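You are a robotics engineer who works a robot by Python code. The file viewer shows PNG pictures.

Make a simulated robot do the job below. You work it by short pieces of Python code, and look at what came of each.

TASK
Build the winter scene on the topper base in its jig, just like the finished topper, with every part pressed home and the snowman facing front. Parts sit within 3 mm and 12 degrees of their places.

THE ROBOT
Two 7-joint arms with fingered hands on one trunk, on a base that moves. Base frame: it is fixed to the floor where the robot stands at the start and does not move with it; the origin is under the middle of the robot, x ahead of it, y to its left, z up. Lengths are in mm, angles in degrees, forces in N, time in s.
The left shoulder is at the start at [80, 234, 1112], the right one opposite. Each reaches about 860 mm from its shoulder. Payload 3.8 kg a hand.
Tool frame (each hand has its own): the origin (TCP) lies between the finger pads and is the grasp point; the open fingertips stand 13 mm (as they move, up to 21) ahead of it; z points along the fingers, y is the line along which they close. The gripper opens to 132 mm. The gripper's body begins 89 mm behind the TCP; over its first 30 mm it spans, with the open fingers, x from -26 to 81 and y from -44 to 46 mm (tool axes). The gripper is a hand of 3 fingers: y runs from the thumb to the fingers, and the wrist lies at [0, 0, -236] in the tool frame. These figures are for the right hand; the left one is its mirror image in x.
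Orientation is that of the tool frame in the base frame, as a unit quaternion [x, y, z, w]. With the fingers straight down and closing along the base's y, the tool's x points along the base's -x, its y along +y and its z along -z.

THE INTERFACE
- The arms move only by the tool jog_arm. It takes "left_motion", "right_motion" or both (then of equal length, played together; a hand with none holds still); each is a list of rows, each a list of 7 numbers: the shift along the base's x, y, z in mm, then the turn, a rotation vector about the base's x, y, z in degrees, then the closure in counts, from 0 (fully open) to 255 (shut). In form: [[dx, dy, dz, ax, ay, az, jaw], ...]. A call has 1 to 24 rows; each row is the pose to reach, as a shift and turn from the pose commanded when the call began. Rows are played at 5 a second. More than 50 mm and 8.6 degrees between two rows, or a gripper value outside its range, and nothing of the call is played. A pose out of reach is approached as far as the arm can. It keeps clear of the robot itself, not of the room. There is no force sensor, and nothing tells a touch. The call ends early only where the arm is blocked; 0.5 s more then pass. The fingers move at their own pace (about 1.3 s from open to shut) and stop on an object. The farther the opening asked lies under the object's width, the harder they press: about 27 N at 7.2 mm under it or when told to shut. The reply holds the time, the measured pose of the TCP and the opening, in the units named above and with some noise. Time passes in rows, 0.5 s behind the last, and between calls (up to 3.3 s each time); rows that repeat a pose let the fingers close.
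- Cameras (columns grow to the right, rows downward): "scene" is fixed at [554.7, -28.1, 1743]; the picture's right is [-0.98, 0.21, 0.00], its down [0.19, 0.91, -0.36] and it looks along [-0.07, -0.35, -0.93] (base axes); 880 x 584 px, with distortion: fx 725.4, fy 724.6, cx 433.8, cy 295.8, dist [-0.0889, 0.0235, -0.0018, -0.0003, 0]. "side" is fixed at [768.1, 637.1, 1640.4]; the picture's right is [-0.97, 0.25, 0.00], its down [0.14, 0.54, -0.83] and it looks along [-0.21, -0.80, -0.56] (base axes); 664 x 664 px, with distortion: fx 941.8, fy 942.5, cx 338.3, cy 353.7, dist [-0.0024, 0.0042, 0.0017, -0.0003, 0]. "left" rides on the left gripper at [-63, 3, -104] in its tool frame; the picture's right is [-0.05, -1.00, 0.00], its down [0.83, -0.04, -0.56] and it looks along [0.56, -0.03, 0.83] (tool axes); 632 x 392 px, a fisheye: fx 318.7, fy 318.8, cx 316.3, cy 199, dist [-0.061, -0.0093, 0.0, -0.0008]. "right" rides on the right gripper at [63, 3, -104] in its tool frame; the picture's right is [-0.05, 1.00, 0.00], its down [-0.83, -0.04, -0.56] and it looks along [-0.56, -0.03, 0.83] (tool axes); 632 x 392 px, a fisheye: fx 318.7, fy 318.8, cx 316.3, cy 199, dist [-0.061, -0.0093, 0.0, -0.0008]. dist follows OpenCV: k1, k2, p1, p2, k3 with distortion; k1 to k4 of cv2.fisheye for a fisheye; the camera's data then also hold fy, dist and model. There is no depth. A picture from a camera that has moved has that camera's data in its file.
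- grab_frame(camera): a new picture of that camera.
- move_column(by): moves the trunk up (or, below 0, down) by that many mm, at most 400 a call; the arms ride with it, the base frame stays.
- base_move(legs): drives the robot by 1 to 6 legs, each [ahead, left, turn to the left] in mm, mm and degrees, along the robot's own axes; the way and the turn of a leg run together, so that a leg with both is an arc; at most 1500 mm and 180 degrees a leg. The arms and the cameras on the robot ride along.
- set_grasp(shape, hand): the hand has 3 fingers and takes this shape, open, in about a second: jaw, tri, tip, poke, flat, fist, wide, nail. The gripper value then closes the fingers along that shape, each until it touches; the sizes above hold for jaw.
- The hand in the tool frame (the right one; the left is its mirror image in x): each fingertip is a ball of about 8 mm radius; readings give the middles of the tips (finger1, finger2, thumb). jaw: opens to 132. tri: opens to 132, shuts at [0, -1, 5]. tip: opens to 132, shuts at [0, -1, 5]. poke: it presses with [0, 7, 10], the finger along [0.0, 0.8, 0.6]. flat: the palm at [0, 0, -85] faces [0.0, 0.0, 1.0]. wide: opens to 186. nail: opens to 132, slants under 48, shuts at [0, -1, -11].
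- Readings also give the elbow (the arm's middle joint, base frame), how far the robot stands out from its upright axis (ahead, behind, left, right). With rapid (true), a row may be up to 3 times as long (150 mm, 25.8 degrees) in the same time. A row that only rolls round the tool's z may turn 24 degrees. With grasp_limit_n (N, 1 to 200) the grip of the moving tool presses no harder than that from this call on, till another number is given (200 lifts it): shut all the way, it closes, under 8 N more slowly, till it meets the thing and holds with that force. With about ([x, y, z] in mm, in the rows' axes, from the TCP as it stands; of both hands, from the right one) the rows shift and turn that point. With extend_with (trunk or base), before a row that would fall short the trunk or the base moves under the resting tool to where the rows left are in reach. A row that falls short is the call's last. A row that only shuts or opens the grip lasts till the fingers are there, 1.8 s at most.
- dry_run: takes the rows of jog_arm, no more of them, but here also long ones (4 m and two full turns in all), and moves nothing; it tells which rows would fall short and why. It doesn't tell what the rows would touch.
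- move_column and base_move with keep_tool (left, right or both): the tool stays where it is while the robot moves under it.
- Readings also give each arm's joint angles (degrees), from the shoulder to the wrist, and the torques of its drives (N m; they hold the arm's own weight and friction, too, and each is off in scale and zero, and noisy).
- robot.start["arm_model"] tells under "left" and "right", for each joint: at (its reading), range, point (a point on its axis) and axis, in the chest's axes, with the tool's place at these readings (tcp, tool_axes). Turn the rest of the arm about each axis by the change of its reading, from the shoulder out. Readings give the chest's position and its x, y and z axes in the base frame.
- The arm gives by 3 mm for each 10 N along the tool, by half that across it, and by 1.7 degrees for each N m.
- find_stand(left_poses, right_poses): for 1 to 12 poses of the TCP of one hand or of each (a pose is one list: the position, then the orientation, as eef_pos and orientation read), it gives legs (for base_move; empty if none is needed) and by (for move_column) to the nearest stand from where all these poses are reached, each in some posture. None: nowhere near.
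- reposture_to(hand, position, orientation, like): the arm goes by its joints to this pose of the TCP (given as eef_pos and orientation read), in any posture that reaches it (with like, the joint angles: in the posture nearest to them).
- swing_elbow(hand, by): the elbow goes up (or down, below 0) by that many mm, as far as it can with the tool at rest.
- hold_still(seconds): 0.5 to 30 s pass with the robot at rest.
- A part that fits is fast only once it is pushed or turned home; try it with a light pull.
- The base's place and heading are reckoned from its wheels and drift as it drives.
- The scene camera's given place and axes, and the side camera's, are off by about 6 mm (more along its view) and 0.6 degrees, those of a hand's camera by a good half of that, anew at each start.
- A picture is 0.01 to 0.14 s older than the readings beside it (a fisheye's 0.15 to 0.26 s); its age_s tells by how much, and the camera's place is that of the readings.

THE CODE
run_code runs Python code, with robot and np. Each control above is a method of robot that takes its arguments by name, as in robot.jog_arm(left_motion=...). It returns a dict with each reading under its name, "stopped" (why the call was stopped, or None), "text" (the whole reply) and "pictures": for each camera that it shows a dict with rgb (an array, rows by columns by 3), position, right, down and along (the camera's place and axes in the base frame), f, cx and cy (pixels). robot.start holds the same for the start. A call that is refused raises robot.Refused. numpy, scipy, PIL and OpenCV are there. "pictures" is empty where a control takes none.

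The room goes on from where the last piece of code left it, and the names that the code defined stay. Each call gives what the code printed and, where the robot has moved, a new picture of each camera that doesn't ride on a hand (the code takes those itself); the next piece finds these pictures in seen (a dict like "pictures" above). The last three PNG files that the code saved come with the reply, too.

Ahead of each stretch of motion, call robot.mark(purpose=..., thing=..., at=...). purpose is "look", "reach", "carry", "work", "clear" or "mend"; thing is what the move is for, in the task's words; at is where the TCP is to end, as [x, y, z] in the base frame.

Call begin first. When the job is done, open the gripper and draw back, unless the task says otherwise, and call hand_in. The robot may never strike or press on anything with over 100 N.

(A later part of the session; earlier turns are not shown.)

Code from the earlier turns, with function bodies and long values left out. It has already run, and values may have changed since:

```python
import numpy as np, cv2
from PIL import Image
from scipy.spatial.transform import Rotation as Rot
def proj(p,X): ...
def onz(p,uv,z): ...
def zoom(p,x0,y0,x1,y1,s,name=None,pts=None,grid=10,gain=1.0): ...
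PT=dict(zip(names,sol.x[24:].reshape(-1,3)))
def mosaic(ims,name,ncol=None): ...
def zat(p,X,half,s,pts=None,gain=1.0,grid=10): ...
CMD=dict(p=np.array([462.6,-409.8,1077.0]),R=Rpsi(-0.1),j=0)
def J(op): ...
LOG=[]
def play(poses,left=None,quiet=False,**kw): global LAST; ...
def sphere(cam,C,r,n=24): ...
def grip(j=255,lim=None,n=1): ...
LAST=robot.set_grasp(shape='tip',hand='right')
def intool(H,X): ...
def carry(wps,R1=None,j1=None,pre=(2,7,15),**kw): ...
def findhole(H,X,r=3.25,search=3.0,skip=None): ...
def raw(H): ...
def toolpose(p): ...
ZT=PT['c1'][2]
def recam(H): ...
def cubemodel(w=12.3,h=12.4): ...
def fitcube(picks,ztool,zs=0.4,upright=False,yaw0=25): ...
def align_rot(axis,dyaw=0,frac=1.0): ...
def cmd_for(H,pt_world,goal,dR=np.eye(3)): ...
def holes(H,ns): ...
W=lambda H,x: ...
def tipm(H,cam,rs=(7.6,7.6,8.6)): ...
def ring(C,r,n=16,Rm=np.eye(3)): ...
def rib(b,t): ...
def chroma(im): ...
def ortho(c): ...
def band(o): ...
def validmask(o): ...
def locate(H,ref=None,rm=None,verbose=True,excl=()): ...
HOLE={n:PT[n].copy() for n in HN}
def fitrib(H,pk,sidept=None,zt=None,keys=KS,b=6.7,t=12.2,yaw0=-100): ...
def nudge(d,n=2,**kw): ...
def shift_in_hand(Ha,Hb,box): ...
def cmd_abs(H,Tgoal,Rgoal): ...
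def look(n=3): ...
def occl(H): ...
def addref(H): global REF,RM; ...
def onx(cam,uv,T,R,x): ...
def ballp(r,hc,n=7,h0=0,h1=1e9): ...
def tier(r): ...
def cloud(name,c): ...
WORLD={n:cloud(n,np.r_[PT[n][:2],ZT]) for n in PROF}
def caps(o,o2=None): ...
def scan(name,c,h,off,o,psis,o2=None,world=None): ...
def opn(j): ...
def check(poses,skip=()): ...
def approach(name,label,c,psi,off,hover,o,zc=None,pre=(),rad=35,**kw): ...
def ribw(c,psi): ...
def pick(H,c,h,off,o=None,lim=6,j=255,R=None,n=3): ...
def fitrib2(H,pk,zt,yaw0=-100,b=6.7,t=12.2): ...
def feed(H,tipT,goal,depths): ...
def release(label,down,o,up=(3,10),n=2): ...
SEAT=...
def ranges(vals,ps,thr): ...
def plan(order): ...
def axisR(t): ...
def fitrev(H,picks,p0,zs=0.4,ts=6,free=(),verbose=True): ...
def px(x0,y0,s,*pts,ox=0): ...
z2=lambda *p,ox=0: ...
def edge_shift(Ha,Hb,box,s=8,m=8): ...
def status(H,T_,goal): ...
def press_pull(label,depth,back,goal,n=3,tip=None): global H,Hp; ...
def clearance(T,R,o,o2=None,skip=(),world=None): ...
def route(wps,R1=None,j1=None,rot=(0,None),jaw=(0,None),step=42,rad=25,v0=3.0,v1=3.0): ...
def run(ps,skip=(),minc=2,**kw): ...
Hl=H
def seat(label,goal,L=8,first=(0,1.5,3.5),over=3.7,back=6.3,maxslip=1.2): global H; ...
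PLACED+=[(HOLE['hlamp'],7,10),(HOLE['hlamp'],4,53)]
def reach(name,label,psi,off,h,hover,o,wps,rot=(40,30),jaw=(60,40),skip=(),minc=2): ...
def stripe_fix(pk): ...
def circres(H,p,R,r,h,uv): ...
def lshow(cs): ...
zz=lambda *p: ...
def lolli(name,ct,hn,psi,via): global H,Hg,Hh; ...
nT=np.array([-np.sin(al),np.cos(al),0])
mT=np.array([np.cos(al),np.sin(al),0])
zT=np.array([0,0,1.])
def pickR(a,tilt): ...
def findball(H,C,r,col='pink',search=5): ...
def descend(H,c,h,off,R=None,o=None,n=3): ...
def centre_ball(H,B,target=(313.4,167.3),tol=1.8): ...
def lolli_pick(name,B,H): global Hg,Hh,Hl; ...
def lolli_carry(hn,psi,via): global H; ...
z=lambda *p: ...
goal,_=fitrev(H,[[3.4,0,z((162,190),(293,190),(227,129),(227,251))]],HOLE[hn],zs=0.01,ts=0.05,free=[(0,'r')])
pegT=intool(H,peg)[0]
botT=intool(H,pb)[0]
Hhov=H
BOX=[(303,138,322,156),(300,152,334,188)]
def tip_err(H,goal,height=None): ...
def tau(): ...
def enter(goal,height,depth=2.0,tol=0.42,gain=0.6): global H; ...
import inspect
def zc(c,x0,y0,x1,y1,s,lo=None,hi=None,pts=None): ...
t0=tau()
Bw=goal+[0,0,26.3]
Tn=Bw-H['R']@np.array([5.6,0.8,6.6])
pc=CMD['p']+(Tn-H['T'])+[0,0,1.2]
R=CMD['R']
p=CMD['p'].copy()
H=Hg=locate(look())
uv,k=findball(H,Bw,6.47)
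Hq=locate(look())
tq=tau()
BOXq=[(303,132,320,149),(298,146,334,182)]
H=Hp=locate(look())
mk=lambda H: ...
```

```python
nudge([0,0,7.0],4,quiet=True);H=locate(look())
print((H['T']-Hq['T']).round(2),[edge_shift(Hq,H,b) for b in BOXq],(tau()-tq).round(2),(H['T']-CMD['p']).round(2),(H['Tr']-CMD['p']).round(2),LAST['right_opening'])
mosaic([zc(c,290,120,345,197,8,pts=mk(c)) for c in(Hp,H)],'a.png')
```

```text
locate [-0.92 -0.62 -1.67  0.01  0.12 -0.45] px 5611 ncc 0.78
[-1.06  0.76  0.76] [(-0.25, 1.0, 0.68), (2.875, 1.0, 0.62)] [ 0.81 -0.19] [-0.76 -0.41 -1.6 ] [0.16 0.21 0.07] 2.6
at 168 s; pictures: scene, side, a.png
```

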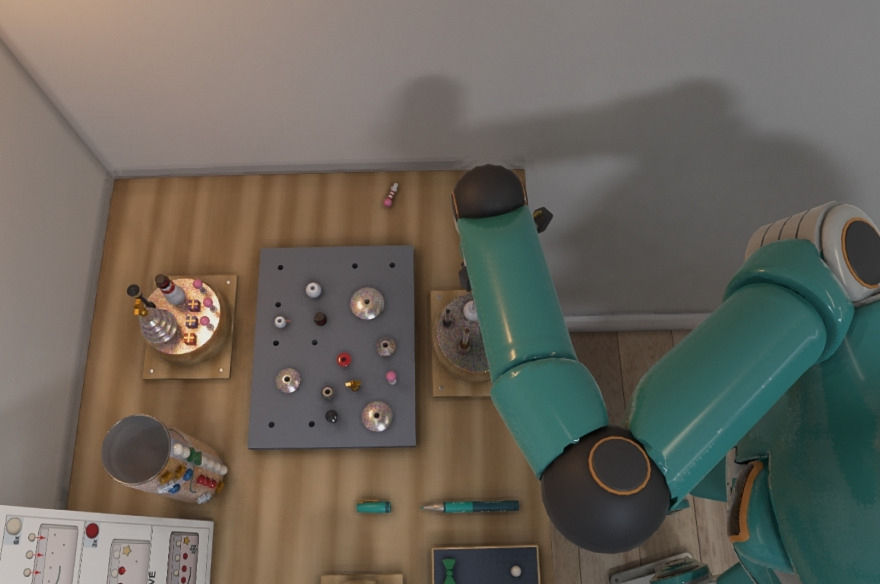

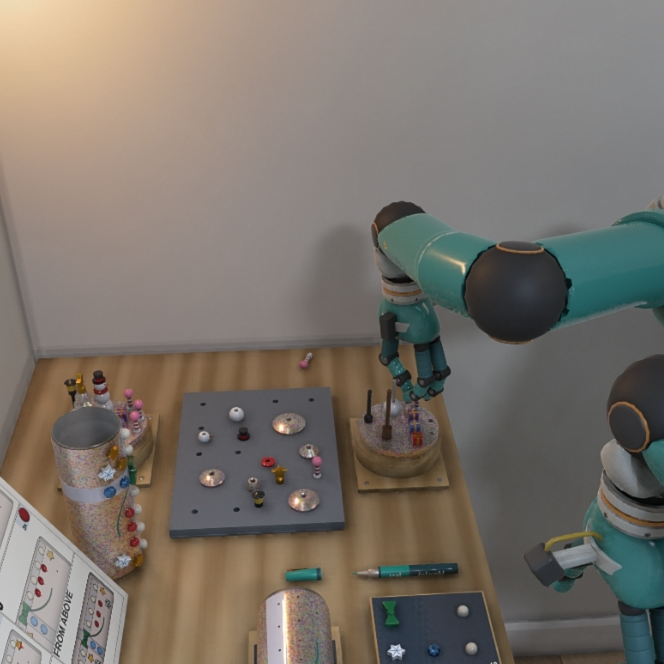

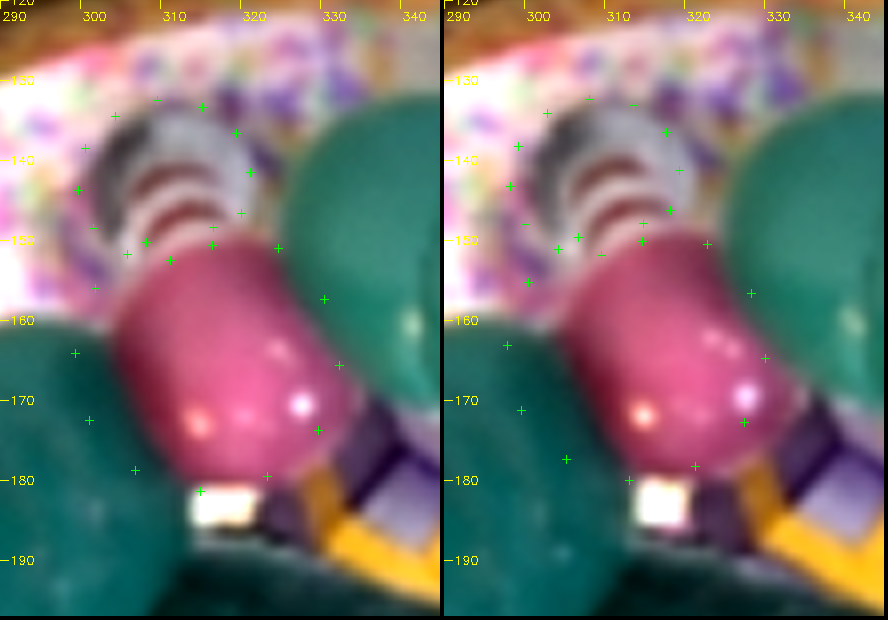

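```python
H1=H
nudge([0,0,2.5],2,quiet=True);H=locate(look(6))
print((H['T']-H1['T']).round(2),[edge_shift(H1,H,b) for b in BOXq+[(312,122,330,134),(260,100,300,150),(330,195,370,230)]],(tau()-tq).round(2),(H['T']-CMD['p']).round(2),(H['Tr']-CMD['p']).round(2),LAST['right_opening'])
mosaic([zc(c,290,120,345,197,8,pts=mk(c)) for c in(H1,H)],'a.png')
zoom(H,200,60,440,300,3.5,'b.png',gain=1.3)
```

```text
locate [-2.19 -2.14 -2.71  0.11  0.21 -1.04] px 4600 ncc 0.76
[-0.9  -1.27  1.68] [(0.375, 0.0, 0.82), (0.125, 0.125, 0.91), (0.125, -0.125, 0.8), (0.875, 0.0, 0.85), (0.0, 0.0, 0.94)] [ 0.42 -0.88] [-1.66 -1.68 -2.42] [0.54 0.46 0.29] 2.3
at 169 s; pictures: scene, side, a.png, b.png
```

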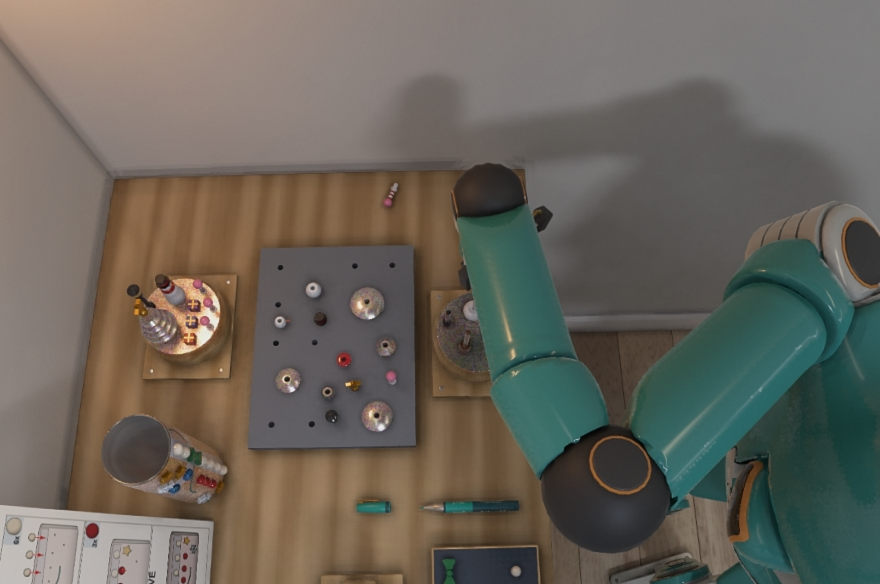

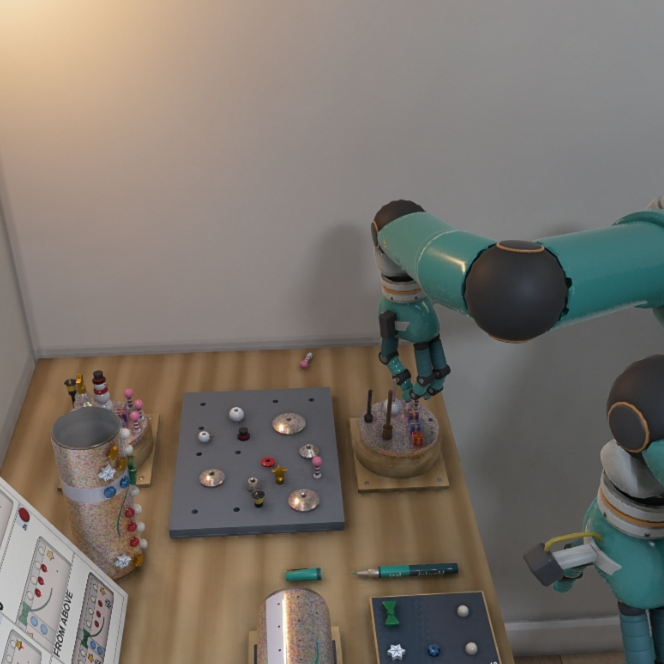

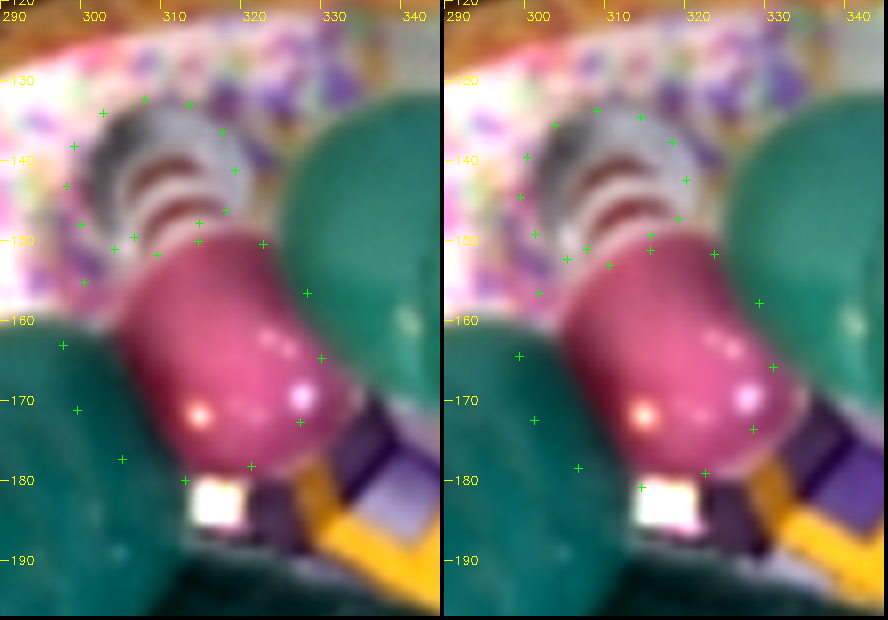

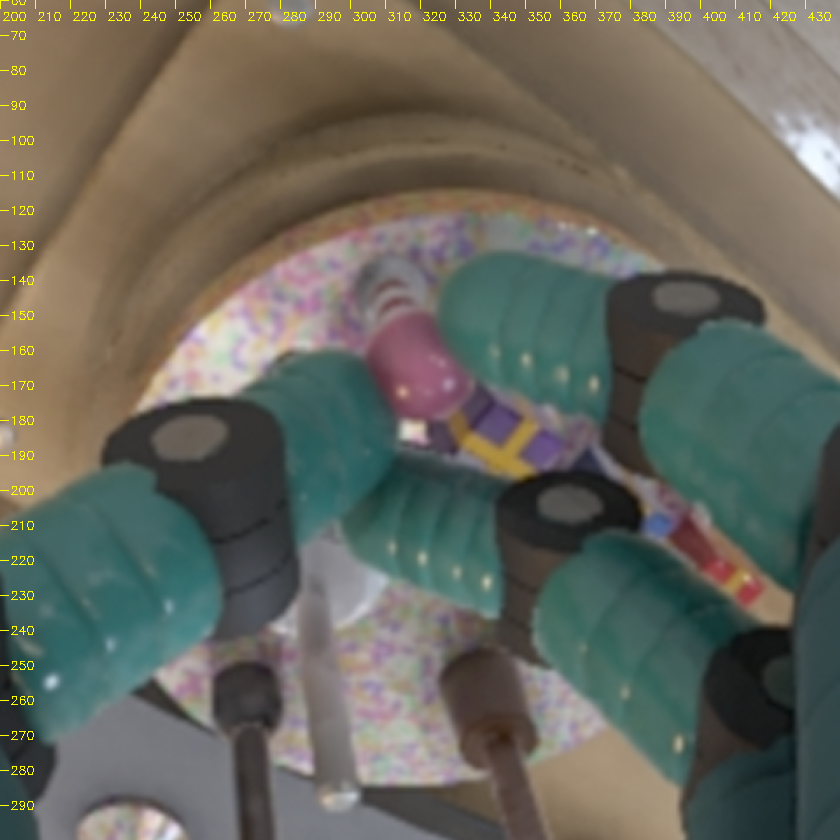

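```python
p=CMD['p'].copy();R=CMD['R']
robot.mark(purpose="clear",thing="lollipop",at=(p-[0,0,4]).round(1).tolist())
play([(p-[0,0,2],R,255),(p-[0,0,4.5],R,255),(p-[0,0,6],R,255),(p-[0,0,6],R,J(15)),(p-[0,0,4],R,J(15))],quiet=True)
H=locate(look(8))
print((H['T']-Hg['T']).round(2),[edge_shift(Hg,H,b) for b in [(303,134,318,149),(298,147,333,182),(319,124,331,146),(290,120,300,150),(303,120,330,131)]])
mosaic([zc(c,290,120,345,197,8,pts=mk(c)) for c in(Hg,H)],'a.png')
print(findball(Hg,Bw,6.47),findball(H,Bw,6.47),proj(Hg,Bw),proj(H,Bw))
```

```text
locate [-0.24 -0.21 -1.67 -0.31  0.17  0.27] px 12227 ncc 0.84
[ 0.03 -0.36 -0.24] [(1.125, 0.75, 0.8), (1.25, 0.75, 0.82), (1.5, 0.875, 0.5), (1.25, 0.25, 0.88), (1.25, 0.75, 0.77)]
(array([315.44573619, 164.15564288]), np.float64(0.9256316187275949)) (array([317.03629243, 164.80339639]), np.float64(0.9359932954120787)) [[315.03977217 164.82744765]] [[316.22131503 165.43198429]]
at 171 s; pictures: scene, side, a.png
```

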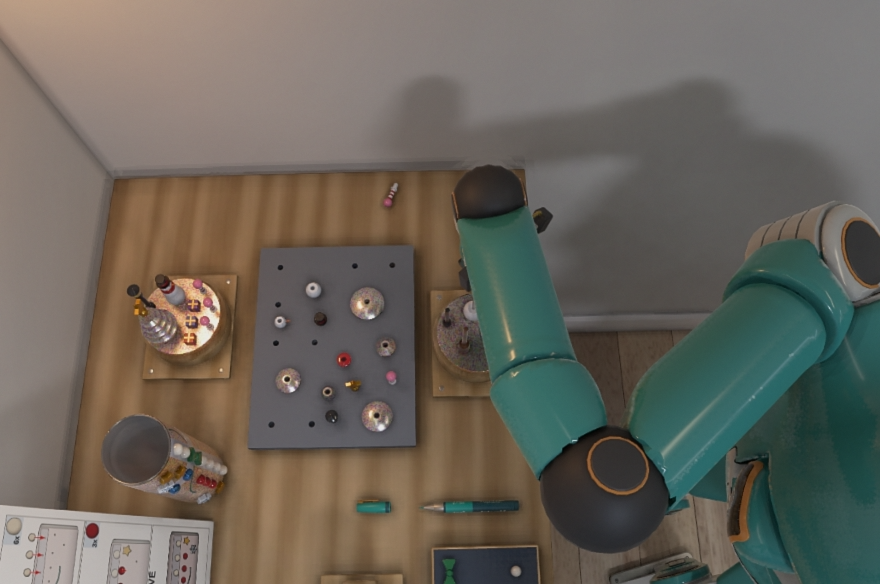

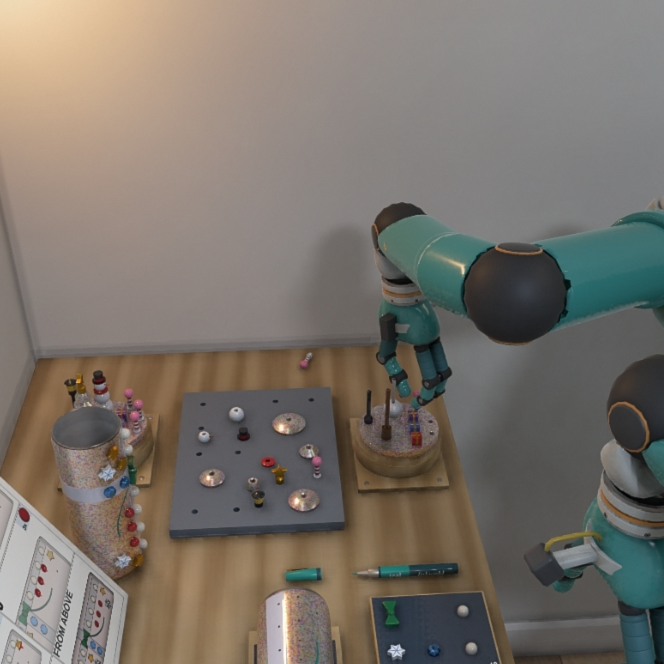

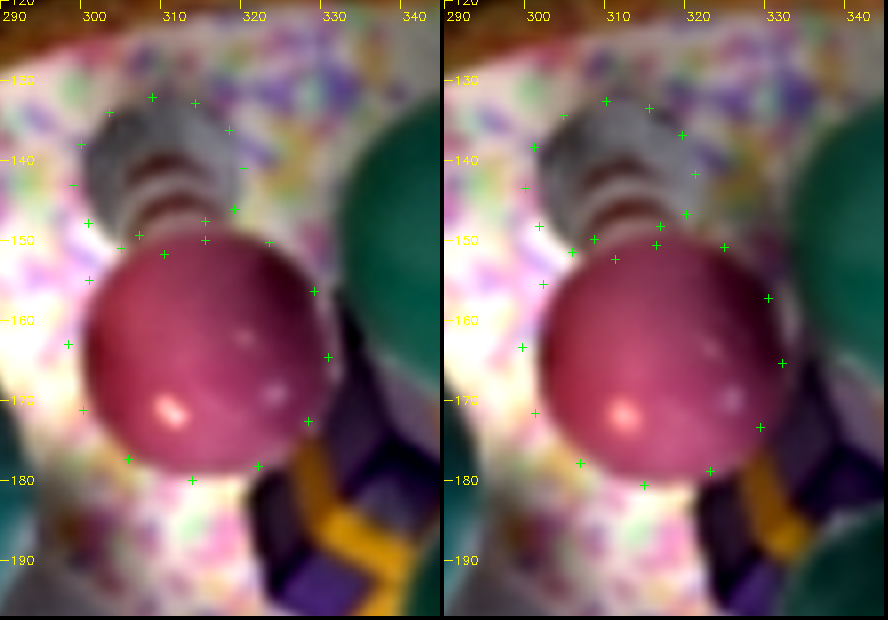

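```python
WORLD['lA']=cloud('lA',HOLE['hl1']);print(PLACED)
SEAT['lC']=('hl2',0);SEAT['lB']=('hl3',0);PT['lB']=np.array([582,-433,841.5])
plan(['lC','lB'])
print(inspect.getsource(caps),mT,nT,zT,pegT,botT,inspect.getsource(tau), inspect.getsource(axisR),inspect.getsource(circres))
for k,(c,r) in enumerate(LOG[-40:]): print(k,c['p'].round(1),r['time_s'])
```

```text
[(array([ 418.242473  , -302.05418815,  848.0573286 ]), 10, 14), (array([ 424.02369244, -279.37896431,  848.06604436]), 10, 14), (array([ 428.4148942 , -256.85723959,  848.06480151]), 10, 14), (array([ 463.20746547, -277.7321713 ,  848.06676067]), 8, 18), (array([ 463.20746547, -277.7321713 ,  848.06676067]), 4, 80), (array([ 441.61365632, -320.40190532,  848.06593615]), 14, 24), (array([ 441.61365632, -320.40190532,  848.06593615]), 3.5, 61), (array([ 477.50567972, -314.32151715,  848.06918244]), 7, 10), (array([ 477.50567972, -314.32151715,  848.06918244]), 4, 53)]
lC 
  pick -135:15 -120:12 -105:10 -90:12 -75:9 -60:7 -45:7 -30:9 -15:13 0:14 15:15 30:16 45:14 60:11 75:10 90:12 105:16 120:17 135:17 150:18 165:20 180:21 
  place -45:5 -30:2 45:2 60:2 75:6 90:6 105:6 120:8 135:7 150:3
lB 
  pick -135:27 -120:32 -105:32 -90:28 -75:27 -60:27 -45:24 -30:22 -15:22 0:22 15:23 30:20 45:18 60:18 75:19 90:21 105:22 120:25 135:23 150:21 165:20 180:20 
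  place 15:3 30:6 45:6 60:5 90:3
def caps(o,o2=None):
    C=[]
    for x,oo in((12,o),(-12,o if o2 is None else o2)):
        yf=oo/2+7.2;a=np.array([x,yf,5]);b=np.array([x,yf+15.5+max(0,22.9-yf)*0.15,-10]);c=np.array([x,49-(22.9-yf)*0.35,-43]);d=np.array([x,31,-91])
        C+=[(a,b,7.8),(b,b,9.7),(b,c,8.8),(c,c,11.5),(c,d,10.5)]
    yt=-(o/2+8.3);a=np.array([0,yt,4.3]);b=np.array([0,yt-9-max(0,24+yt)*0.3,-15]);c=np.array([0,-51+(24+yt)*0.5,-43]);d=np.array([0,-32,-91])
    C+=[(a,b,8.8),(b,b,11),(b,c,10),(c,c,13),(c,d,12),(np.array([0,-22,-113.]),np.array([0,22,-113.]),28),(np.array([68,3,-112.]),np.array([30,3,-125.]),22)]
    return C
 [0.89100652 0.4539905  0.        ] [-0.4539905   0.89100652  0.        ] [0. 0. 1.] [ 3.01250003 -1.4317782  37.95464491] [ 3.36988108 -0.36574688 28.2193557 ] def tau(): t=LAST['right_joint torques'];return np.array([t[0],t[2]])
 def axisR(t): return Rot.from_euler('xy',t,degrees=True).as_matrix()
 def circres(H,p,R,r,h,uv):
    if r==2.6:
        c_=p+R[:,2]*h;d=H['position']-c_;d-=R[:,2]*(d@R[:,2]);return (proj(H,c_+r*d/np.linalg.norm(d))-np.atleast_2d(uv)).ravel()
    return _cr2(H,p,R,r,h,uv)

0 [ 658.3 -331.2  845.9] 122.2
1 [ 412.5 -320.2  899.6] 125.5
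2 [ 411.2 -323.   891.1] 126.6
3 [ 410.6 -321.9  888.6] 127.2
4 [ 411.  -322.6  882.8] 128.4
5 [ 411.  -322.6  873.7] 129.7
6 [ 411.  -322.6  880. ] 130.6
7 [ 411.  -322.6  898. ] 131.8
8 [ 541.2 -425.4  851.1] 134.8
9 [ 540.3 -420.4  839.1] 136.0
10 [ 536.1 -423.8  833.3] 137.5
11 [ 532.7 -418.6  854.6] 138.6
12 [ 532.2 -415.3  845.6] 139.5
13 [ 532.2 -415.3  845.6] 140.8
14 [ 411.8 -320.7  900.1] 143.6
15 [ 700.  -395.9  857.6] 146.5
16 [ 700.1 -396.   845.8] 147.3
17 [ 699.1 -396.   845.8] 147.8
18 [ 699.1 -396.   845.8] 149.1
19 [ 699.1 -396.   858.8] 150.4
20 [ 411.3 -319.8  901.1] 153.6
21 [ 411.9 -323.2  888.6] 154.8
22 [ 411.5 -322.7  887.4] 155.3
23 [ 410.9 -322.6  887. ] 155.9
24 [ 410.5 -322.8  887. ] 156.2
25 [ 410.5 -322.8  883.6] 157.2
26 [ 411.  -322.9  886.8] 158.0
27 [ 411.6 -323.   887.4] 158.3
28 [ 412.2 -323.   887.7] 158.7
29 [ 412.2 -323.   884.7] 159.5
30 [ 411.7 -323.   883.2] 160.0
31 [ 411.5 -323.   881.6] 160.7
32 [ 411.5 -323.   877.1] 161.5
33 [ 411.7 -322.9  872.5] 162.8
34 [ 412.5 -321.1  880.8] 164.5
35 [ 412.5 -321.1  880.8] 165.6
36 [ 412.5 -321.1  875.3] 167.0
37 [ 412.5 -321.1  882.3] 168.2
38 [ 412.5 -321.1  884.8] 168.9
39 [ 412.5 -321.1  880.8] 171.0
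at 171 s; pictures: none, as the robot has not moved
```

```python
PLACED.append((HOLE['hl1'].copy(),7,33))
hn='hl2'
p=CMD['p']
H=reach('lC','lollipop',105,[5.7,1.0],31.2,12,20,[np.array([0,0,66.]),np.array([140,58,70.])],rot=(45,25),jaw=(60,40),skip=('lA','lC'),minc=2)
B=np.r_[PT['lC'][:2],ZT+25.3];uv,k=findball(H,B,6.47);B=onz(H,uv,ZT+25.3)[0];print(uv,k,B)
zat(H,B,45,8,pts=sphere(H,B,6.47,12),gain=1.3);Image.fromarray(zat(H,B,45,8,pts=sphere(H,B,6.47,12),gain=1.3)).save('a.png')
```

```text
clear (10.6, 'sball') rows 15
t 174.4 stop None pos [559.2, -255.9, 857.3] err [-1.1 -1.2 -0.5] rot [-0.18  0.14  0.11] open 20.1
   tips [[12.2, 18.6, 5.5], [-11.9, 17.9, 5.0], [-0.1, -19.2, 4.3]] elbow [398.5, -18.5, 1187.0] q [139.8, -10.8, 131.7, 106.7, 81.0, 71.4, -76.7] tau [15.44, 3.46, -6.17, 0.6, 0.1, -0.14, -0.15]
[312.75084081 153.40232918] 0.9800616179219682 [ 560.8317329  -260.34405354  839.90379468]
at 174 s; pictures: scene, side, a.png
```

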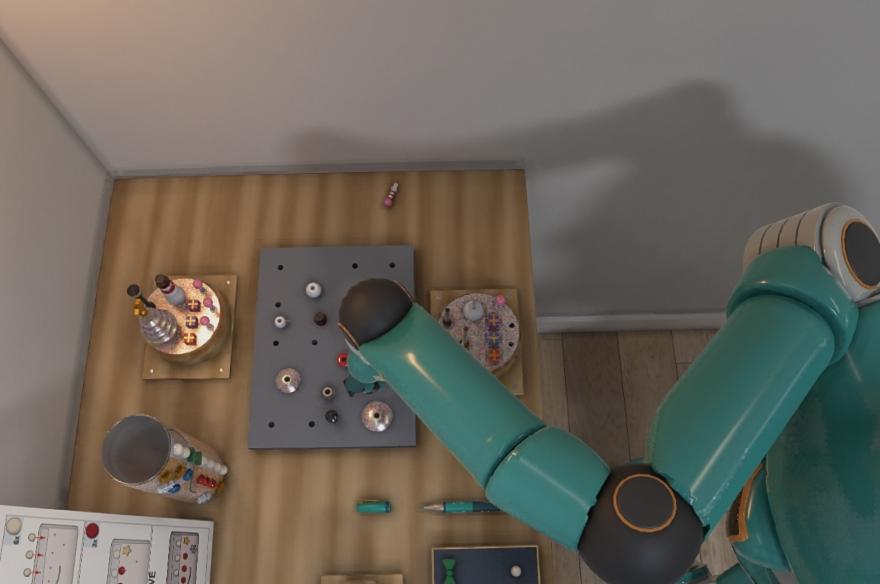

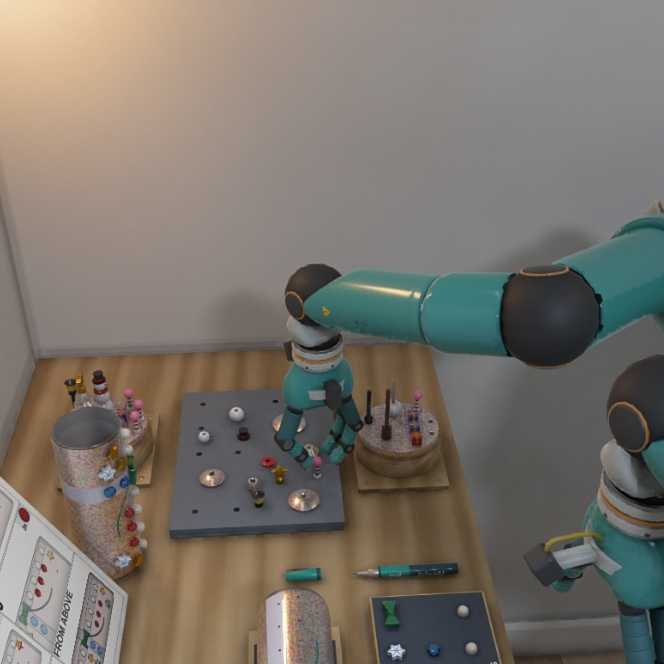

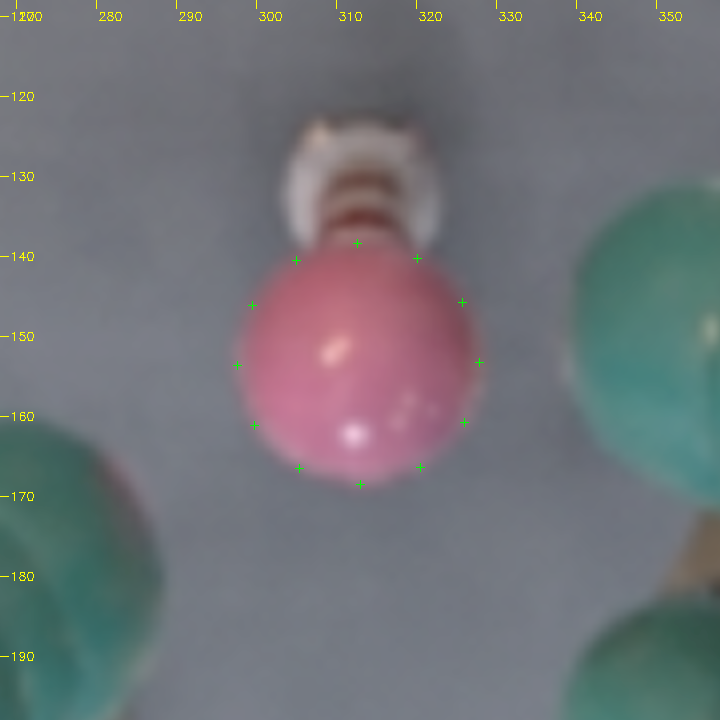

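```python
lolli_pick('lC',B,H)
```

```text
ball px [314.8 163.6] size 0.989 off [-0.18 -1.76  0.  ] h 31.8
ball px [315.2 165.2] size 0.999 off [-0.51 -1.06  0.  ] h 30.8
ball px [313.2 168.2] size 0.992 off [-0.03  0.42  0.  ] h 31.3
t 177.6 stop None pos [561.2, -256.6, 846.4] err [ 0.6 -0.4  0.6] rot [-0.09  0.07  0.11] open 4.7
   tips [[12.1, 11.2, 6.2], [-11.6, 4.5, 4.3], [0.8, -10.8, 2.9]] elbow [401.0, -24.2, 1174.9] q [138.5, -10.7, 132.2, 106.4, 82.2, 70.6, -77.1] tau [15.02, 3.99, -6.4, 0.49, 0.02, -0.07, -0.08]
t 178.8 stop None pos [559.9, -255.1, 859.2] err [-0.7  1.1  0.4] rot [-0.09  0.07  0.11] open 4.5
   tips [[12.1, 11.2, 6.2], [-12.5, 4.3, 3.2], [0.8, -10.8, 2.9]] elbow [396.2, -19.7, 1185.2] q [139.8, -10.7, 131.2, 106.5, 80.8, 71.9, -76.6] tau [15.34, 3.12, -6.24, 0.29, -0.04, 0.0, 0.02]
held [315.6 171.9]
at 179 s; pictures: scene, side, a.png
```

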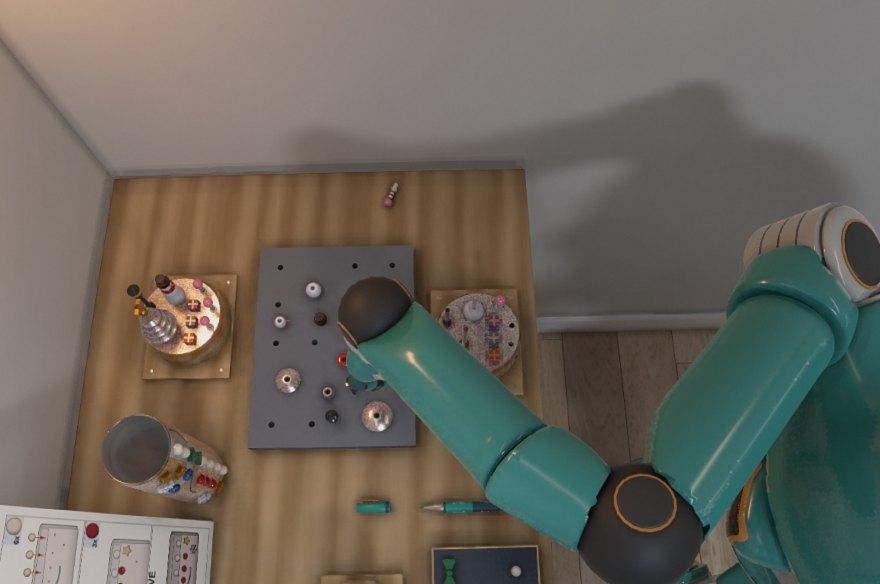

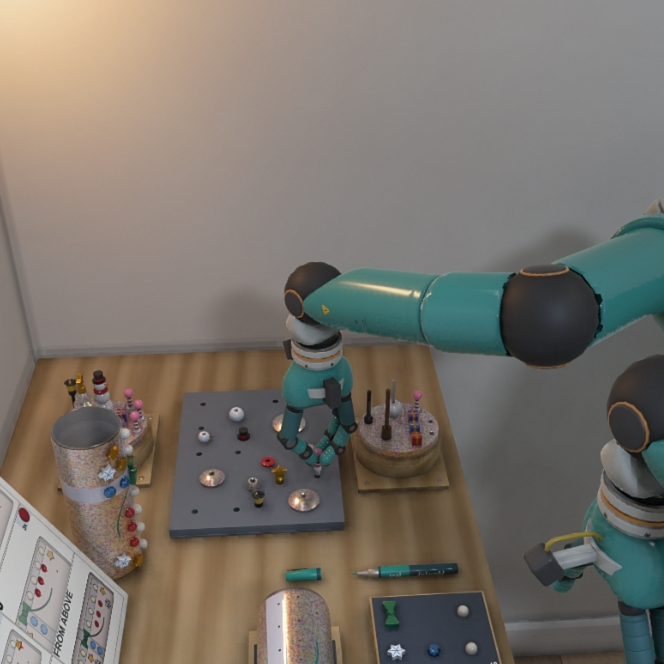

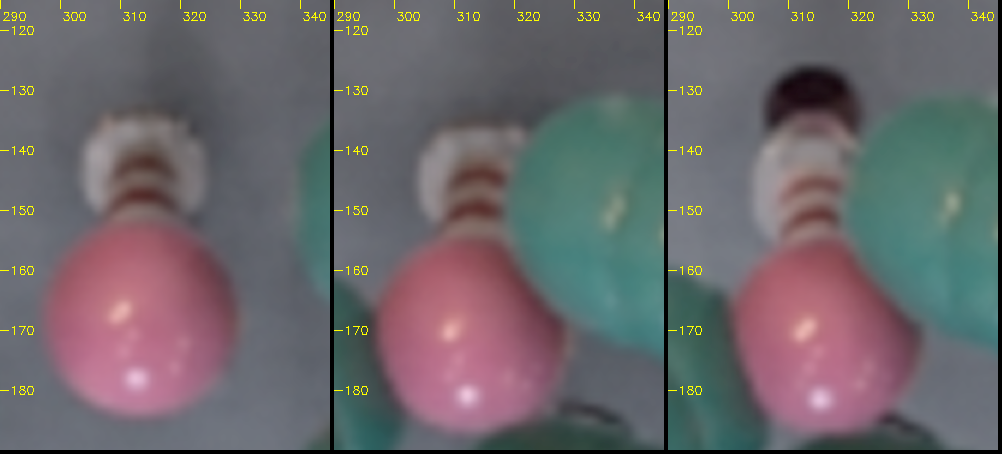

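```python
lolli_carry('hl2',105,[np.array([480,-205,918.]),np.array([405,-245,921.])])
zoom(H,200,60,440,300,3.5,'b.png',gain=1.3)
```

```text
clear (16.9, 'trunk') rows 12
t 181.6 stop None pos [392.4, -289.0, 900.0] err [-1.5 -0.4 -1.1] rot [-0.18  0.14  0.11] open 4.2
   tips [[12.1, 11.2, 6.2], [-12.5, 4.3, 3.2], [0.8, -10.8, 2.9]] elbow [370.4, -4.9, 1232.4] q [150.1, -11.6, 128.6, 141.0, 80.8, 70.1, -106.2] tau [11.68, 2.78, -4.22, 0.48, 0.12, -0.07, 0.0]
locate [ 0.08 -1.14  0.34 -0.14 -0.01  0.55] px 20218 ncc 0.87
(0.0, 0.125, 0.82)
at 182 s; pictures: scene, side, a.png, b.png
```

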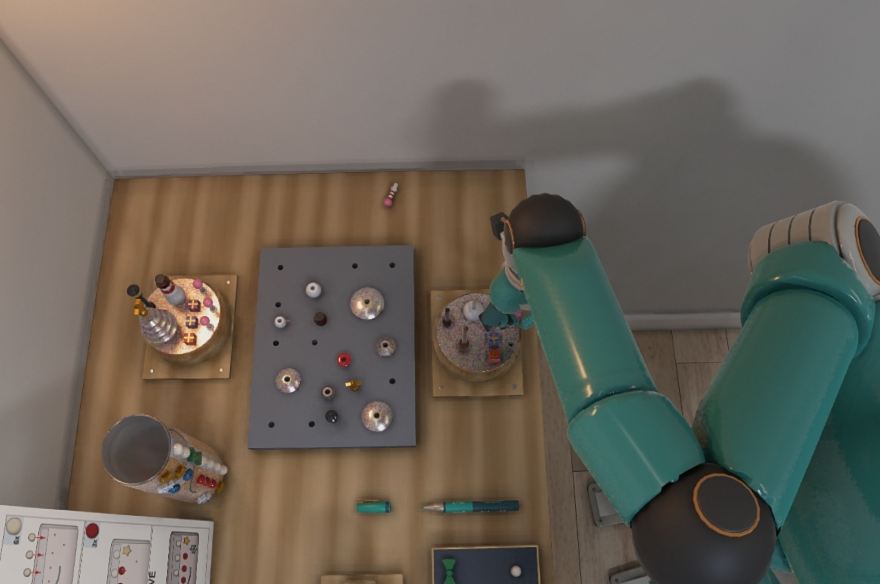

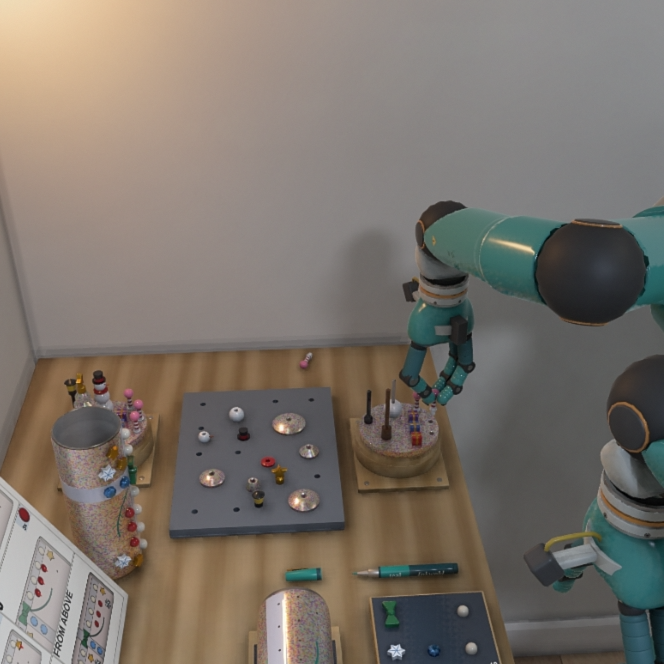

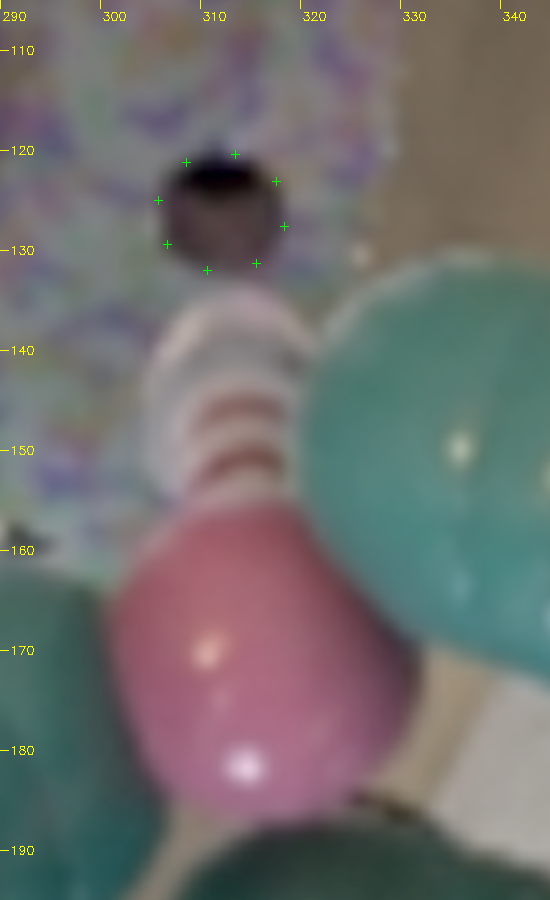

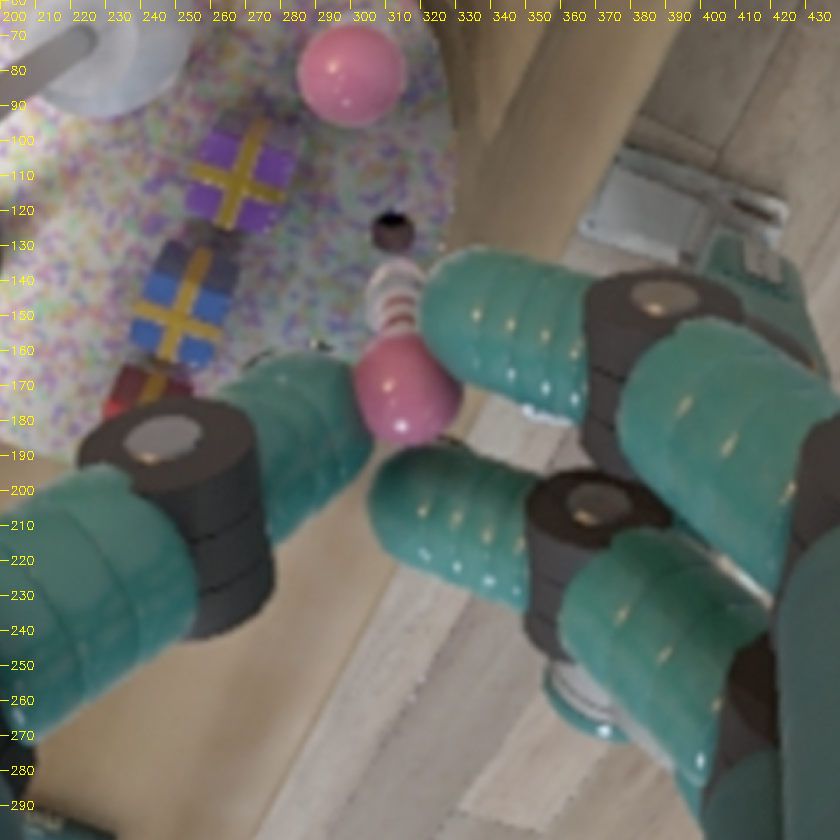

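```python
Hold=Hhov;H=locate(look(10));
mosaic([zc(H,296,118,336,192,12),zc(Hl,296,118,336,192,12)],'a.png')
print(findhole(H,HOLE['hl2']),HOLE['hl2'])
print(findball(H,W(H,np.array([5.2,1.3,3.5])),6.47))
```

```text
locate [ 0.08 -1.11  0.36 -0.17 -0.01  0.54] px 20290 ncc 0.87
(array([ 395.36471233, -294.14939697,  848.06961601]), array([312.25890202, 126.44500032]), np.float32(0.22496717)) [ 395.46471233 -294.24939697  848.06961601]
(array([315.52102671, 172.35440477]), np.float64(0.9292741144359591))
at 182 s; pictures: a.png
```

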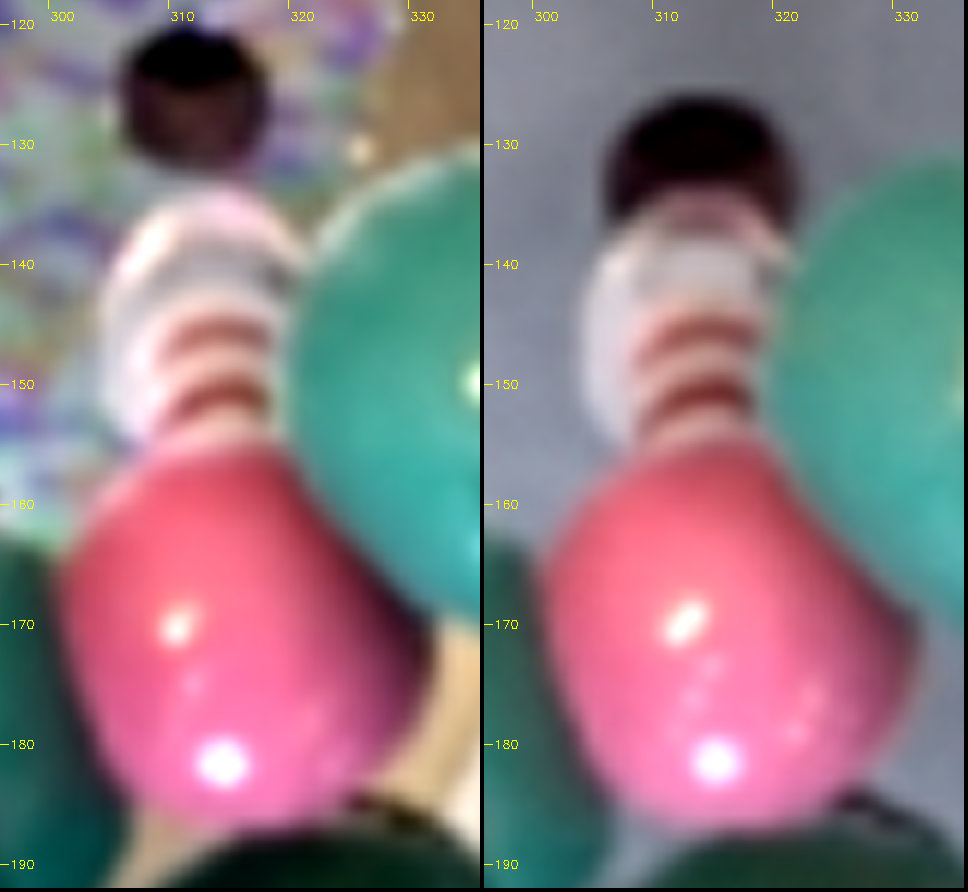

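```python
q=lambda *p:px(296,118,12,*p)
def lfit(H,ball,s1,s2,tip,fl,zT_=28.4,zs=0.8):
    p0=W(H,np.array([5,0.5,zT_]))
    pk=[[-6.47,25.3,ball],[2.6,4.55,s1],[2.6,10.55,s2],[3.0,-9.8,tip]]+([[5,0.7,fl]] if fl is not None else [])
    p,Rl=fitrev(H,pk,p0,zs=zs,ts=10)
    print('ball in tool',intool(H,p+Rl[:,2]*25.3).round(2),'tip',intool(H,p-Rl[:,2]*9.8).round(2),proj(H,p-Rl[:,2]*9.8).round(1))
    Image.fromarray(zc(H,296,118,336,192,12,pts=proj(H,np.vstack([sphere(H,p+Rl[:,2]*25.3,6.47,16),ring(p+Rl[:,2]*.7,5,12,Rl),ring(p-Rl[:,2]*9.8,3,12,Rl)])))).save('a.png')
    return p,Rl
p,Rl=lfit(H,q((95,520),(140,478),(437,650),(425,705),(395,765),(345,805),(260,828),(190,822),(140,795),(70,560)),q((222,330)),q((225,395)),q((170,205),(195,192),(220,188),(250,193),(272,208)),q((103,320),(108,280),(125,245),(108,380),(125,415),(300,245)))
```

```text
base [ 393.55 -292.53  869.98] axis [-0.033 -0.029  0.999] res 5.6 
ball in tool [[3.16 1.67 5.26]] tip [[ 2.34  0.21 40.32]] [[314.  138.9]]
at 182 s; pictures: a.png
```

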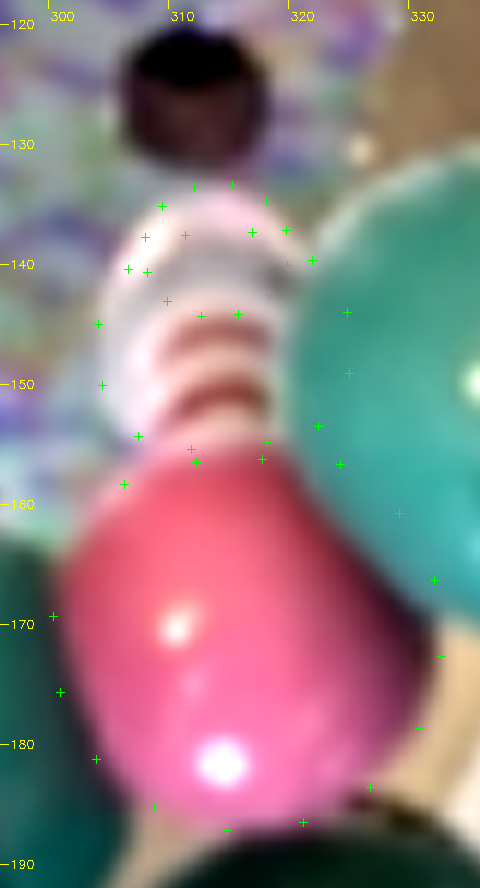

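```python
p,Rl=lfit(H,q((95,520),(140,478),(437,650),(425,705),(395,765),(345,805),(260,828),(190,822),(140,795),(70,560)),q((222,330)),q((225,395)),q((170,205),(195,192),(220,188),(250,193),(272,208)),q((103,320),(108,280),(125,245),(108,380),(125,415),(300,245)),zT_=28.7,zs=0.2)
goal=(findhole(H,HOLE['hl2'])[0]+HOLE['hl2'])/2
pegT=intool(H,p-Rl[:,2]*9.8)[0];botT=intool(H,p)[0];Hhov=H;BOX=[(304,138,320,156),(300,152,334,188)]
def rayd(H,goal):
    d=H['position']-goal;return d/d[2]
def ray_err(H,goal,tipT=None):
    P=W(H,pegT if tipT is None else tipT)-goal;return np.r_[(P-rayd(H,goal)*P[2])[:2],P[2]]
def ray_step(goal,h,dR=np.eye(3),gain=1.0,n=None,loc=True):
    global H
    e=ray_err(H,goal);r=rayd(H,goal);P=W(H,pegT)
    tgt=P+r*(h-e[2])-gain*np.r_[e[:2],0]
    pc,Rc=cmd_for(H,P,tgt,dR);n=n or max(2,int(np.ceil(np.linalg.norm(pc-CMD['p'])/3)))
    p0=CMD['p'];R0=CMD['R'];rv=Rot.from_matrix(Rc@R0.T).as_rotvec()
    ps=[]
    for i in range(n):
        f=(i+1)/n;g=min(1,f*1.6);lat=(pc-p0)-r*(h-e[2])
        ps.append((p0+r*(h-e[2])*f+lat*g,Rot.from_rotvec(rv*g).as_matrix()@R0,CMD['j']))
    play(ps,quiet=True);H=look();H=locate(H,verbose=False) if loc else H
    print('ray err,h',ray_err(H,goal).round(2),'slip',[edge_shift(Hhov,H,b)[:2] for b in BOX],'tau',tau(),'lag',(H['T']-CMD['p']).round(1))
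print(ray_err(H,goal),rayd(H,goal))
ray_step(goal,6,align_rot(Rl[:,2]))
ray_step(goal,2.8,gain=0.8)
mosaic([zc(H,296,118,336,192,10,pts=proj(H,np.vstack([ring(goal,3.4,12)])))],'a.png')
```

```text
base [ 393.66 -293.18  871.53] axis [-0.03  -0.037  0.999] res 5.4 
ball in tool [[4.06 1.74 3.72]] tip [[ 2.92  0.29 38.77]] [[314.1 139. ]]
[-2.35963916  6.35674792 13.67299021] [ 0.06547612 -0.36339504  1.        ]
ray err,h [ 0.09 -0.11  6.7 ] slip [(0.0, 0.0), (0.0, 0.0)] tau [11.5  -4.93] lag [ 0.  -1.7  0.1]
ray err,h [ 0.99 -0.32  3.43] slip [(0.0, 0.0), (0.0, 0.0)] tau [11.36 -4.96] lag [ 0.9 -2.1  0.8]
at 183 s; pictures: scene, side, a.png
```

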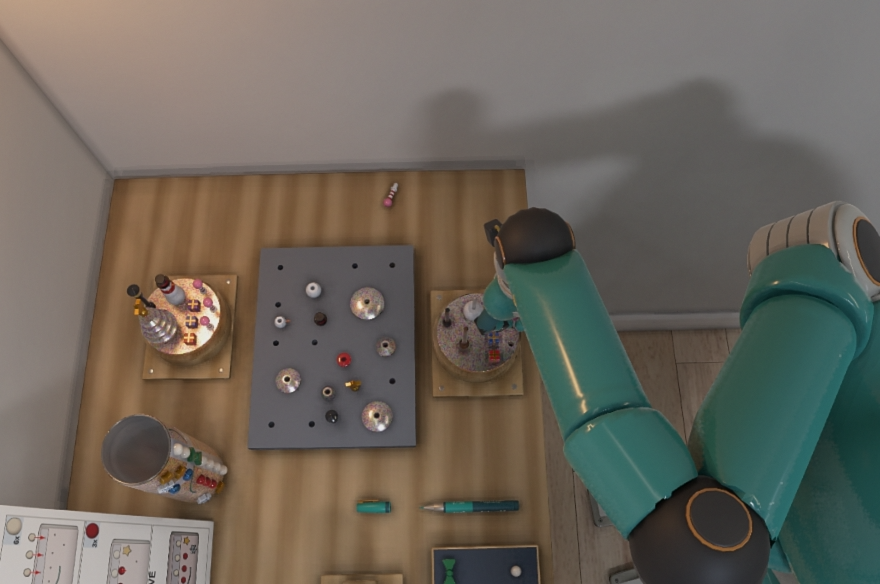

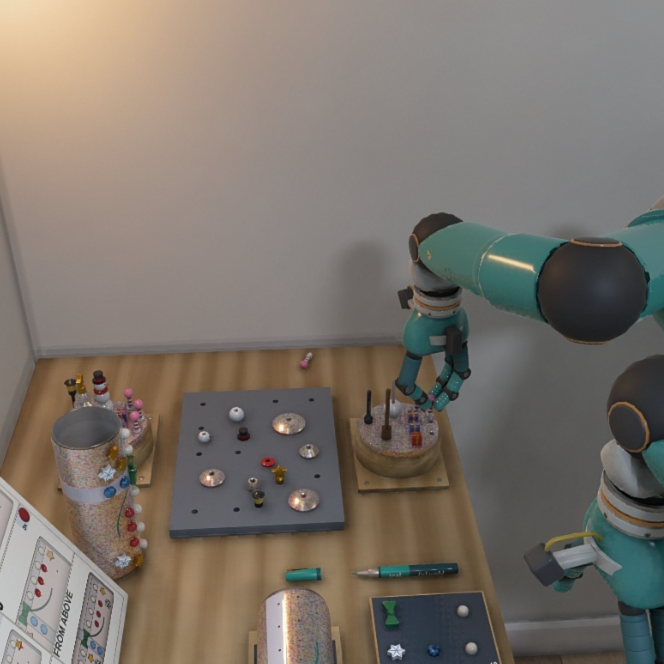

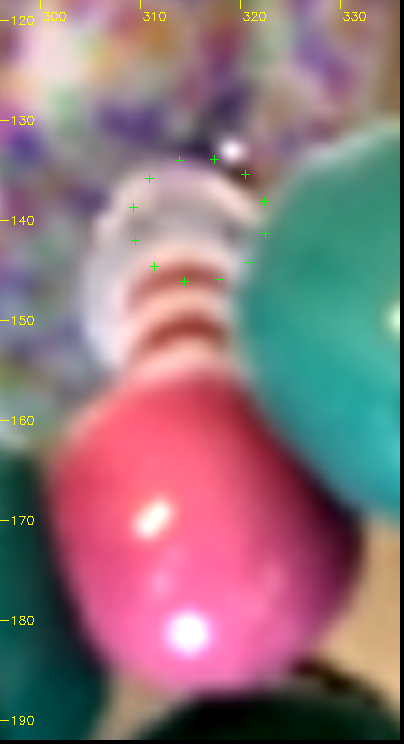

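```python
ray_step(goal,1.5,gain=0.65,n=2)
e=ray_err(H,goal)
if np.linalg.norm(e[:2])<0.45:
    ray_step(goal,-1.6,gain=0.4,n=3)
mosaic([zc(H,296,118,336,192,10,pts=proj(H,np.vstack([ring(goal,3.4,12)])))],'a.png')
```

```text
ray err,h [ 0.26 -0.32  1.31] slip [(1.0, -1.75), (-1.875, 0.0)] tau [12.49 -4.66] lag [ 0.8 -2.3  0.6]
ray err,h [-0.12  0.43 -0.44] slip [(1.125, -1.75), (-2.0, 0.25)] tau [11.18 -3.93] lag [ 0.7 -2.   1.7]
at 185 s; pictures: scene, side, a.png
```

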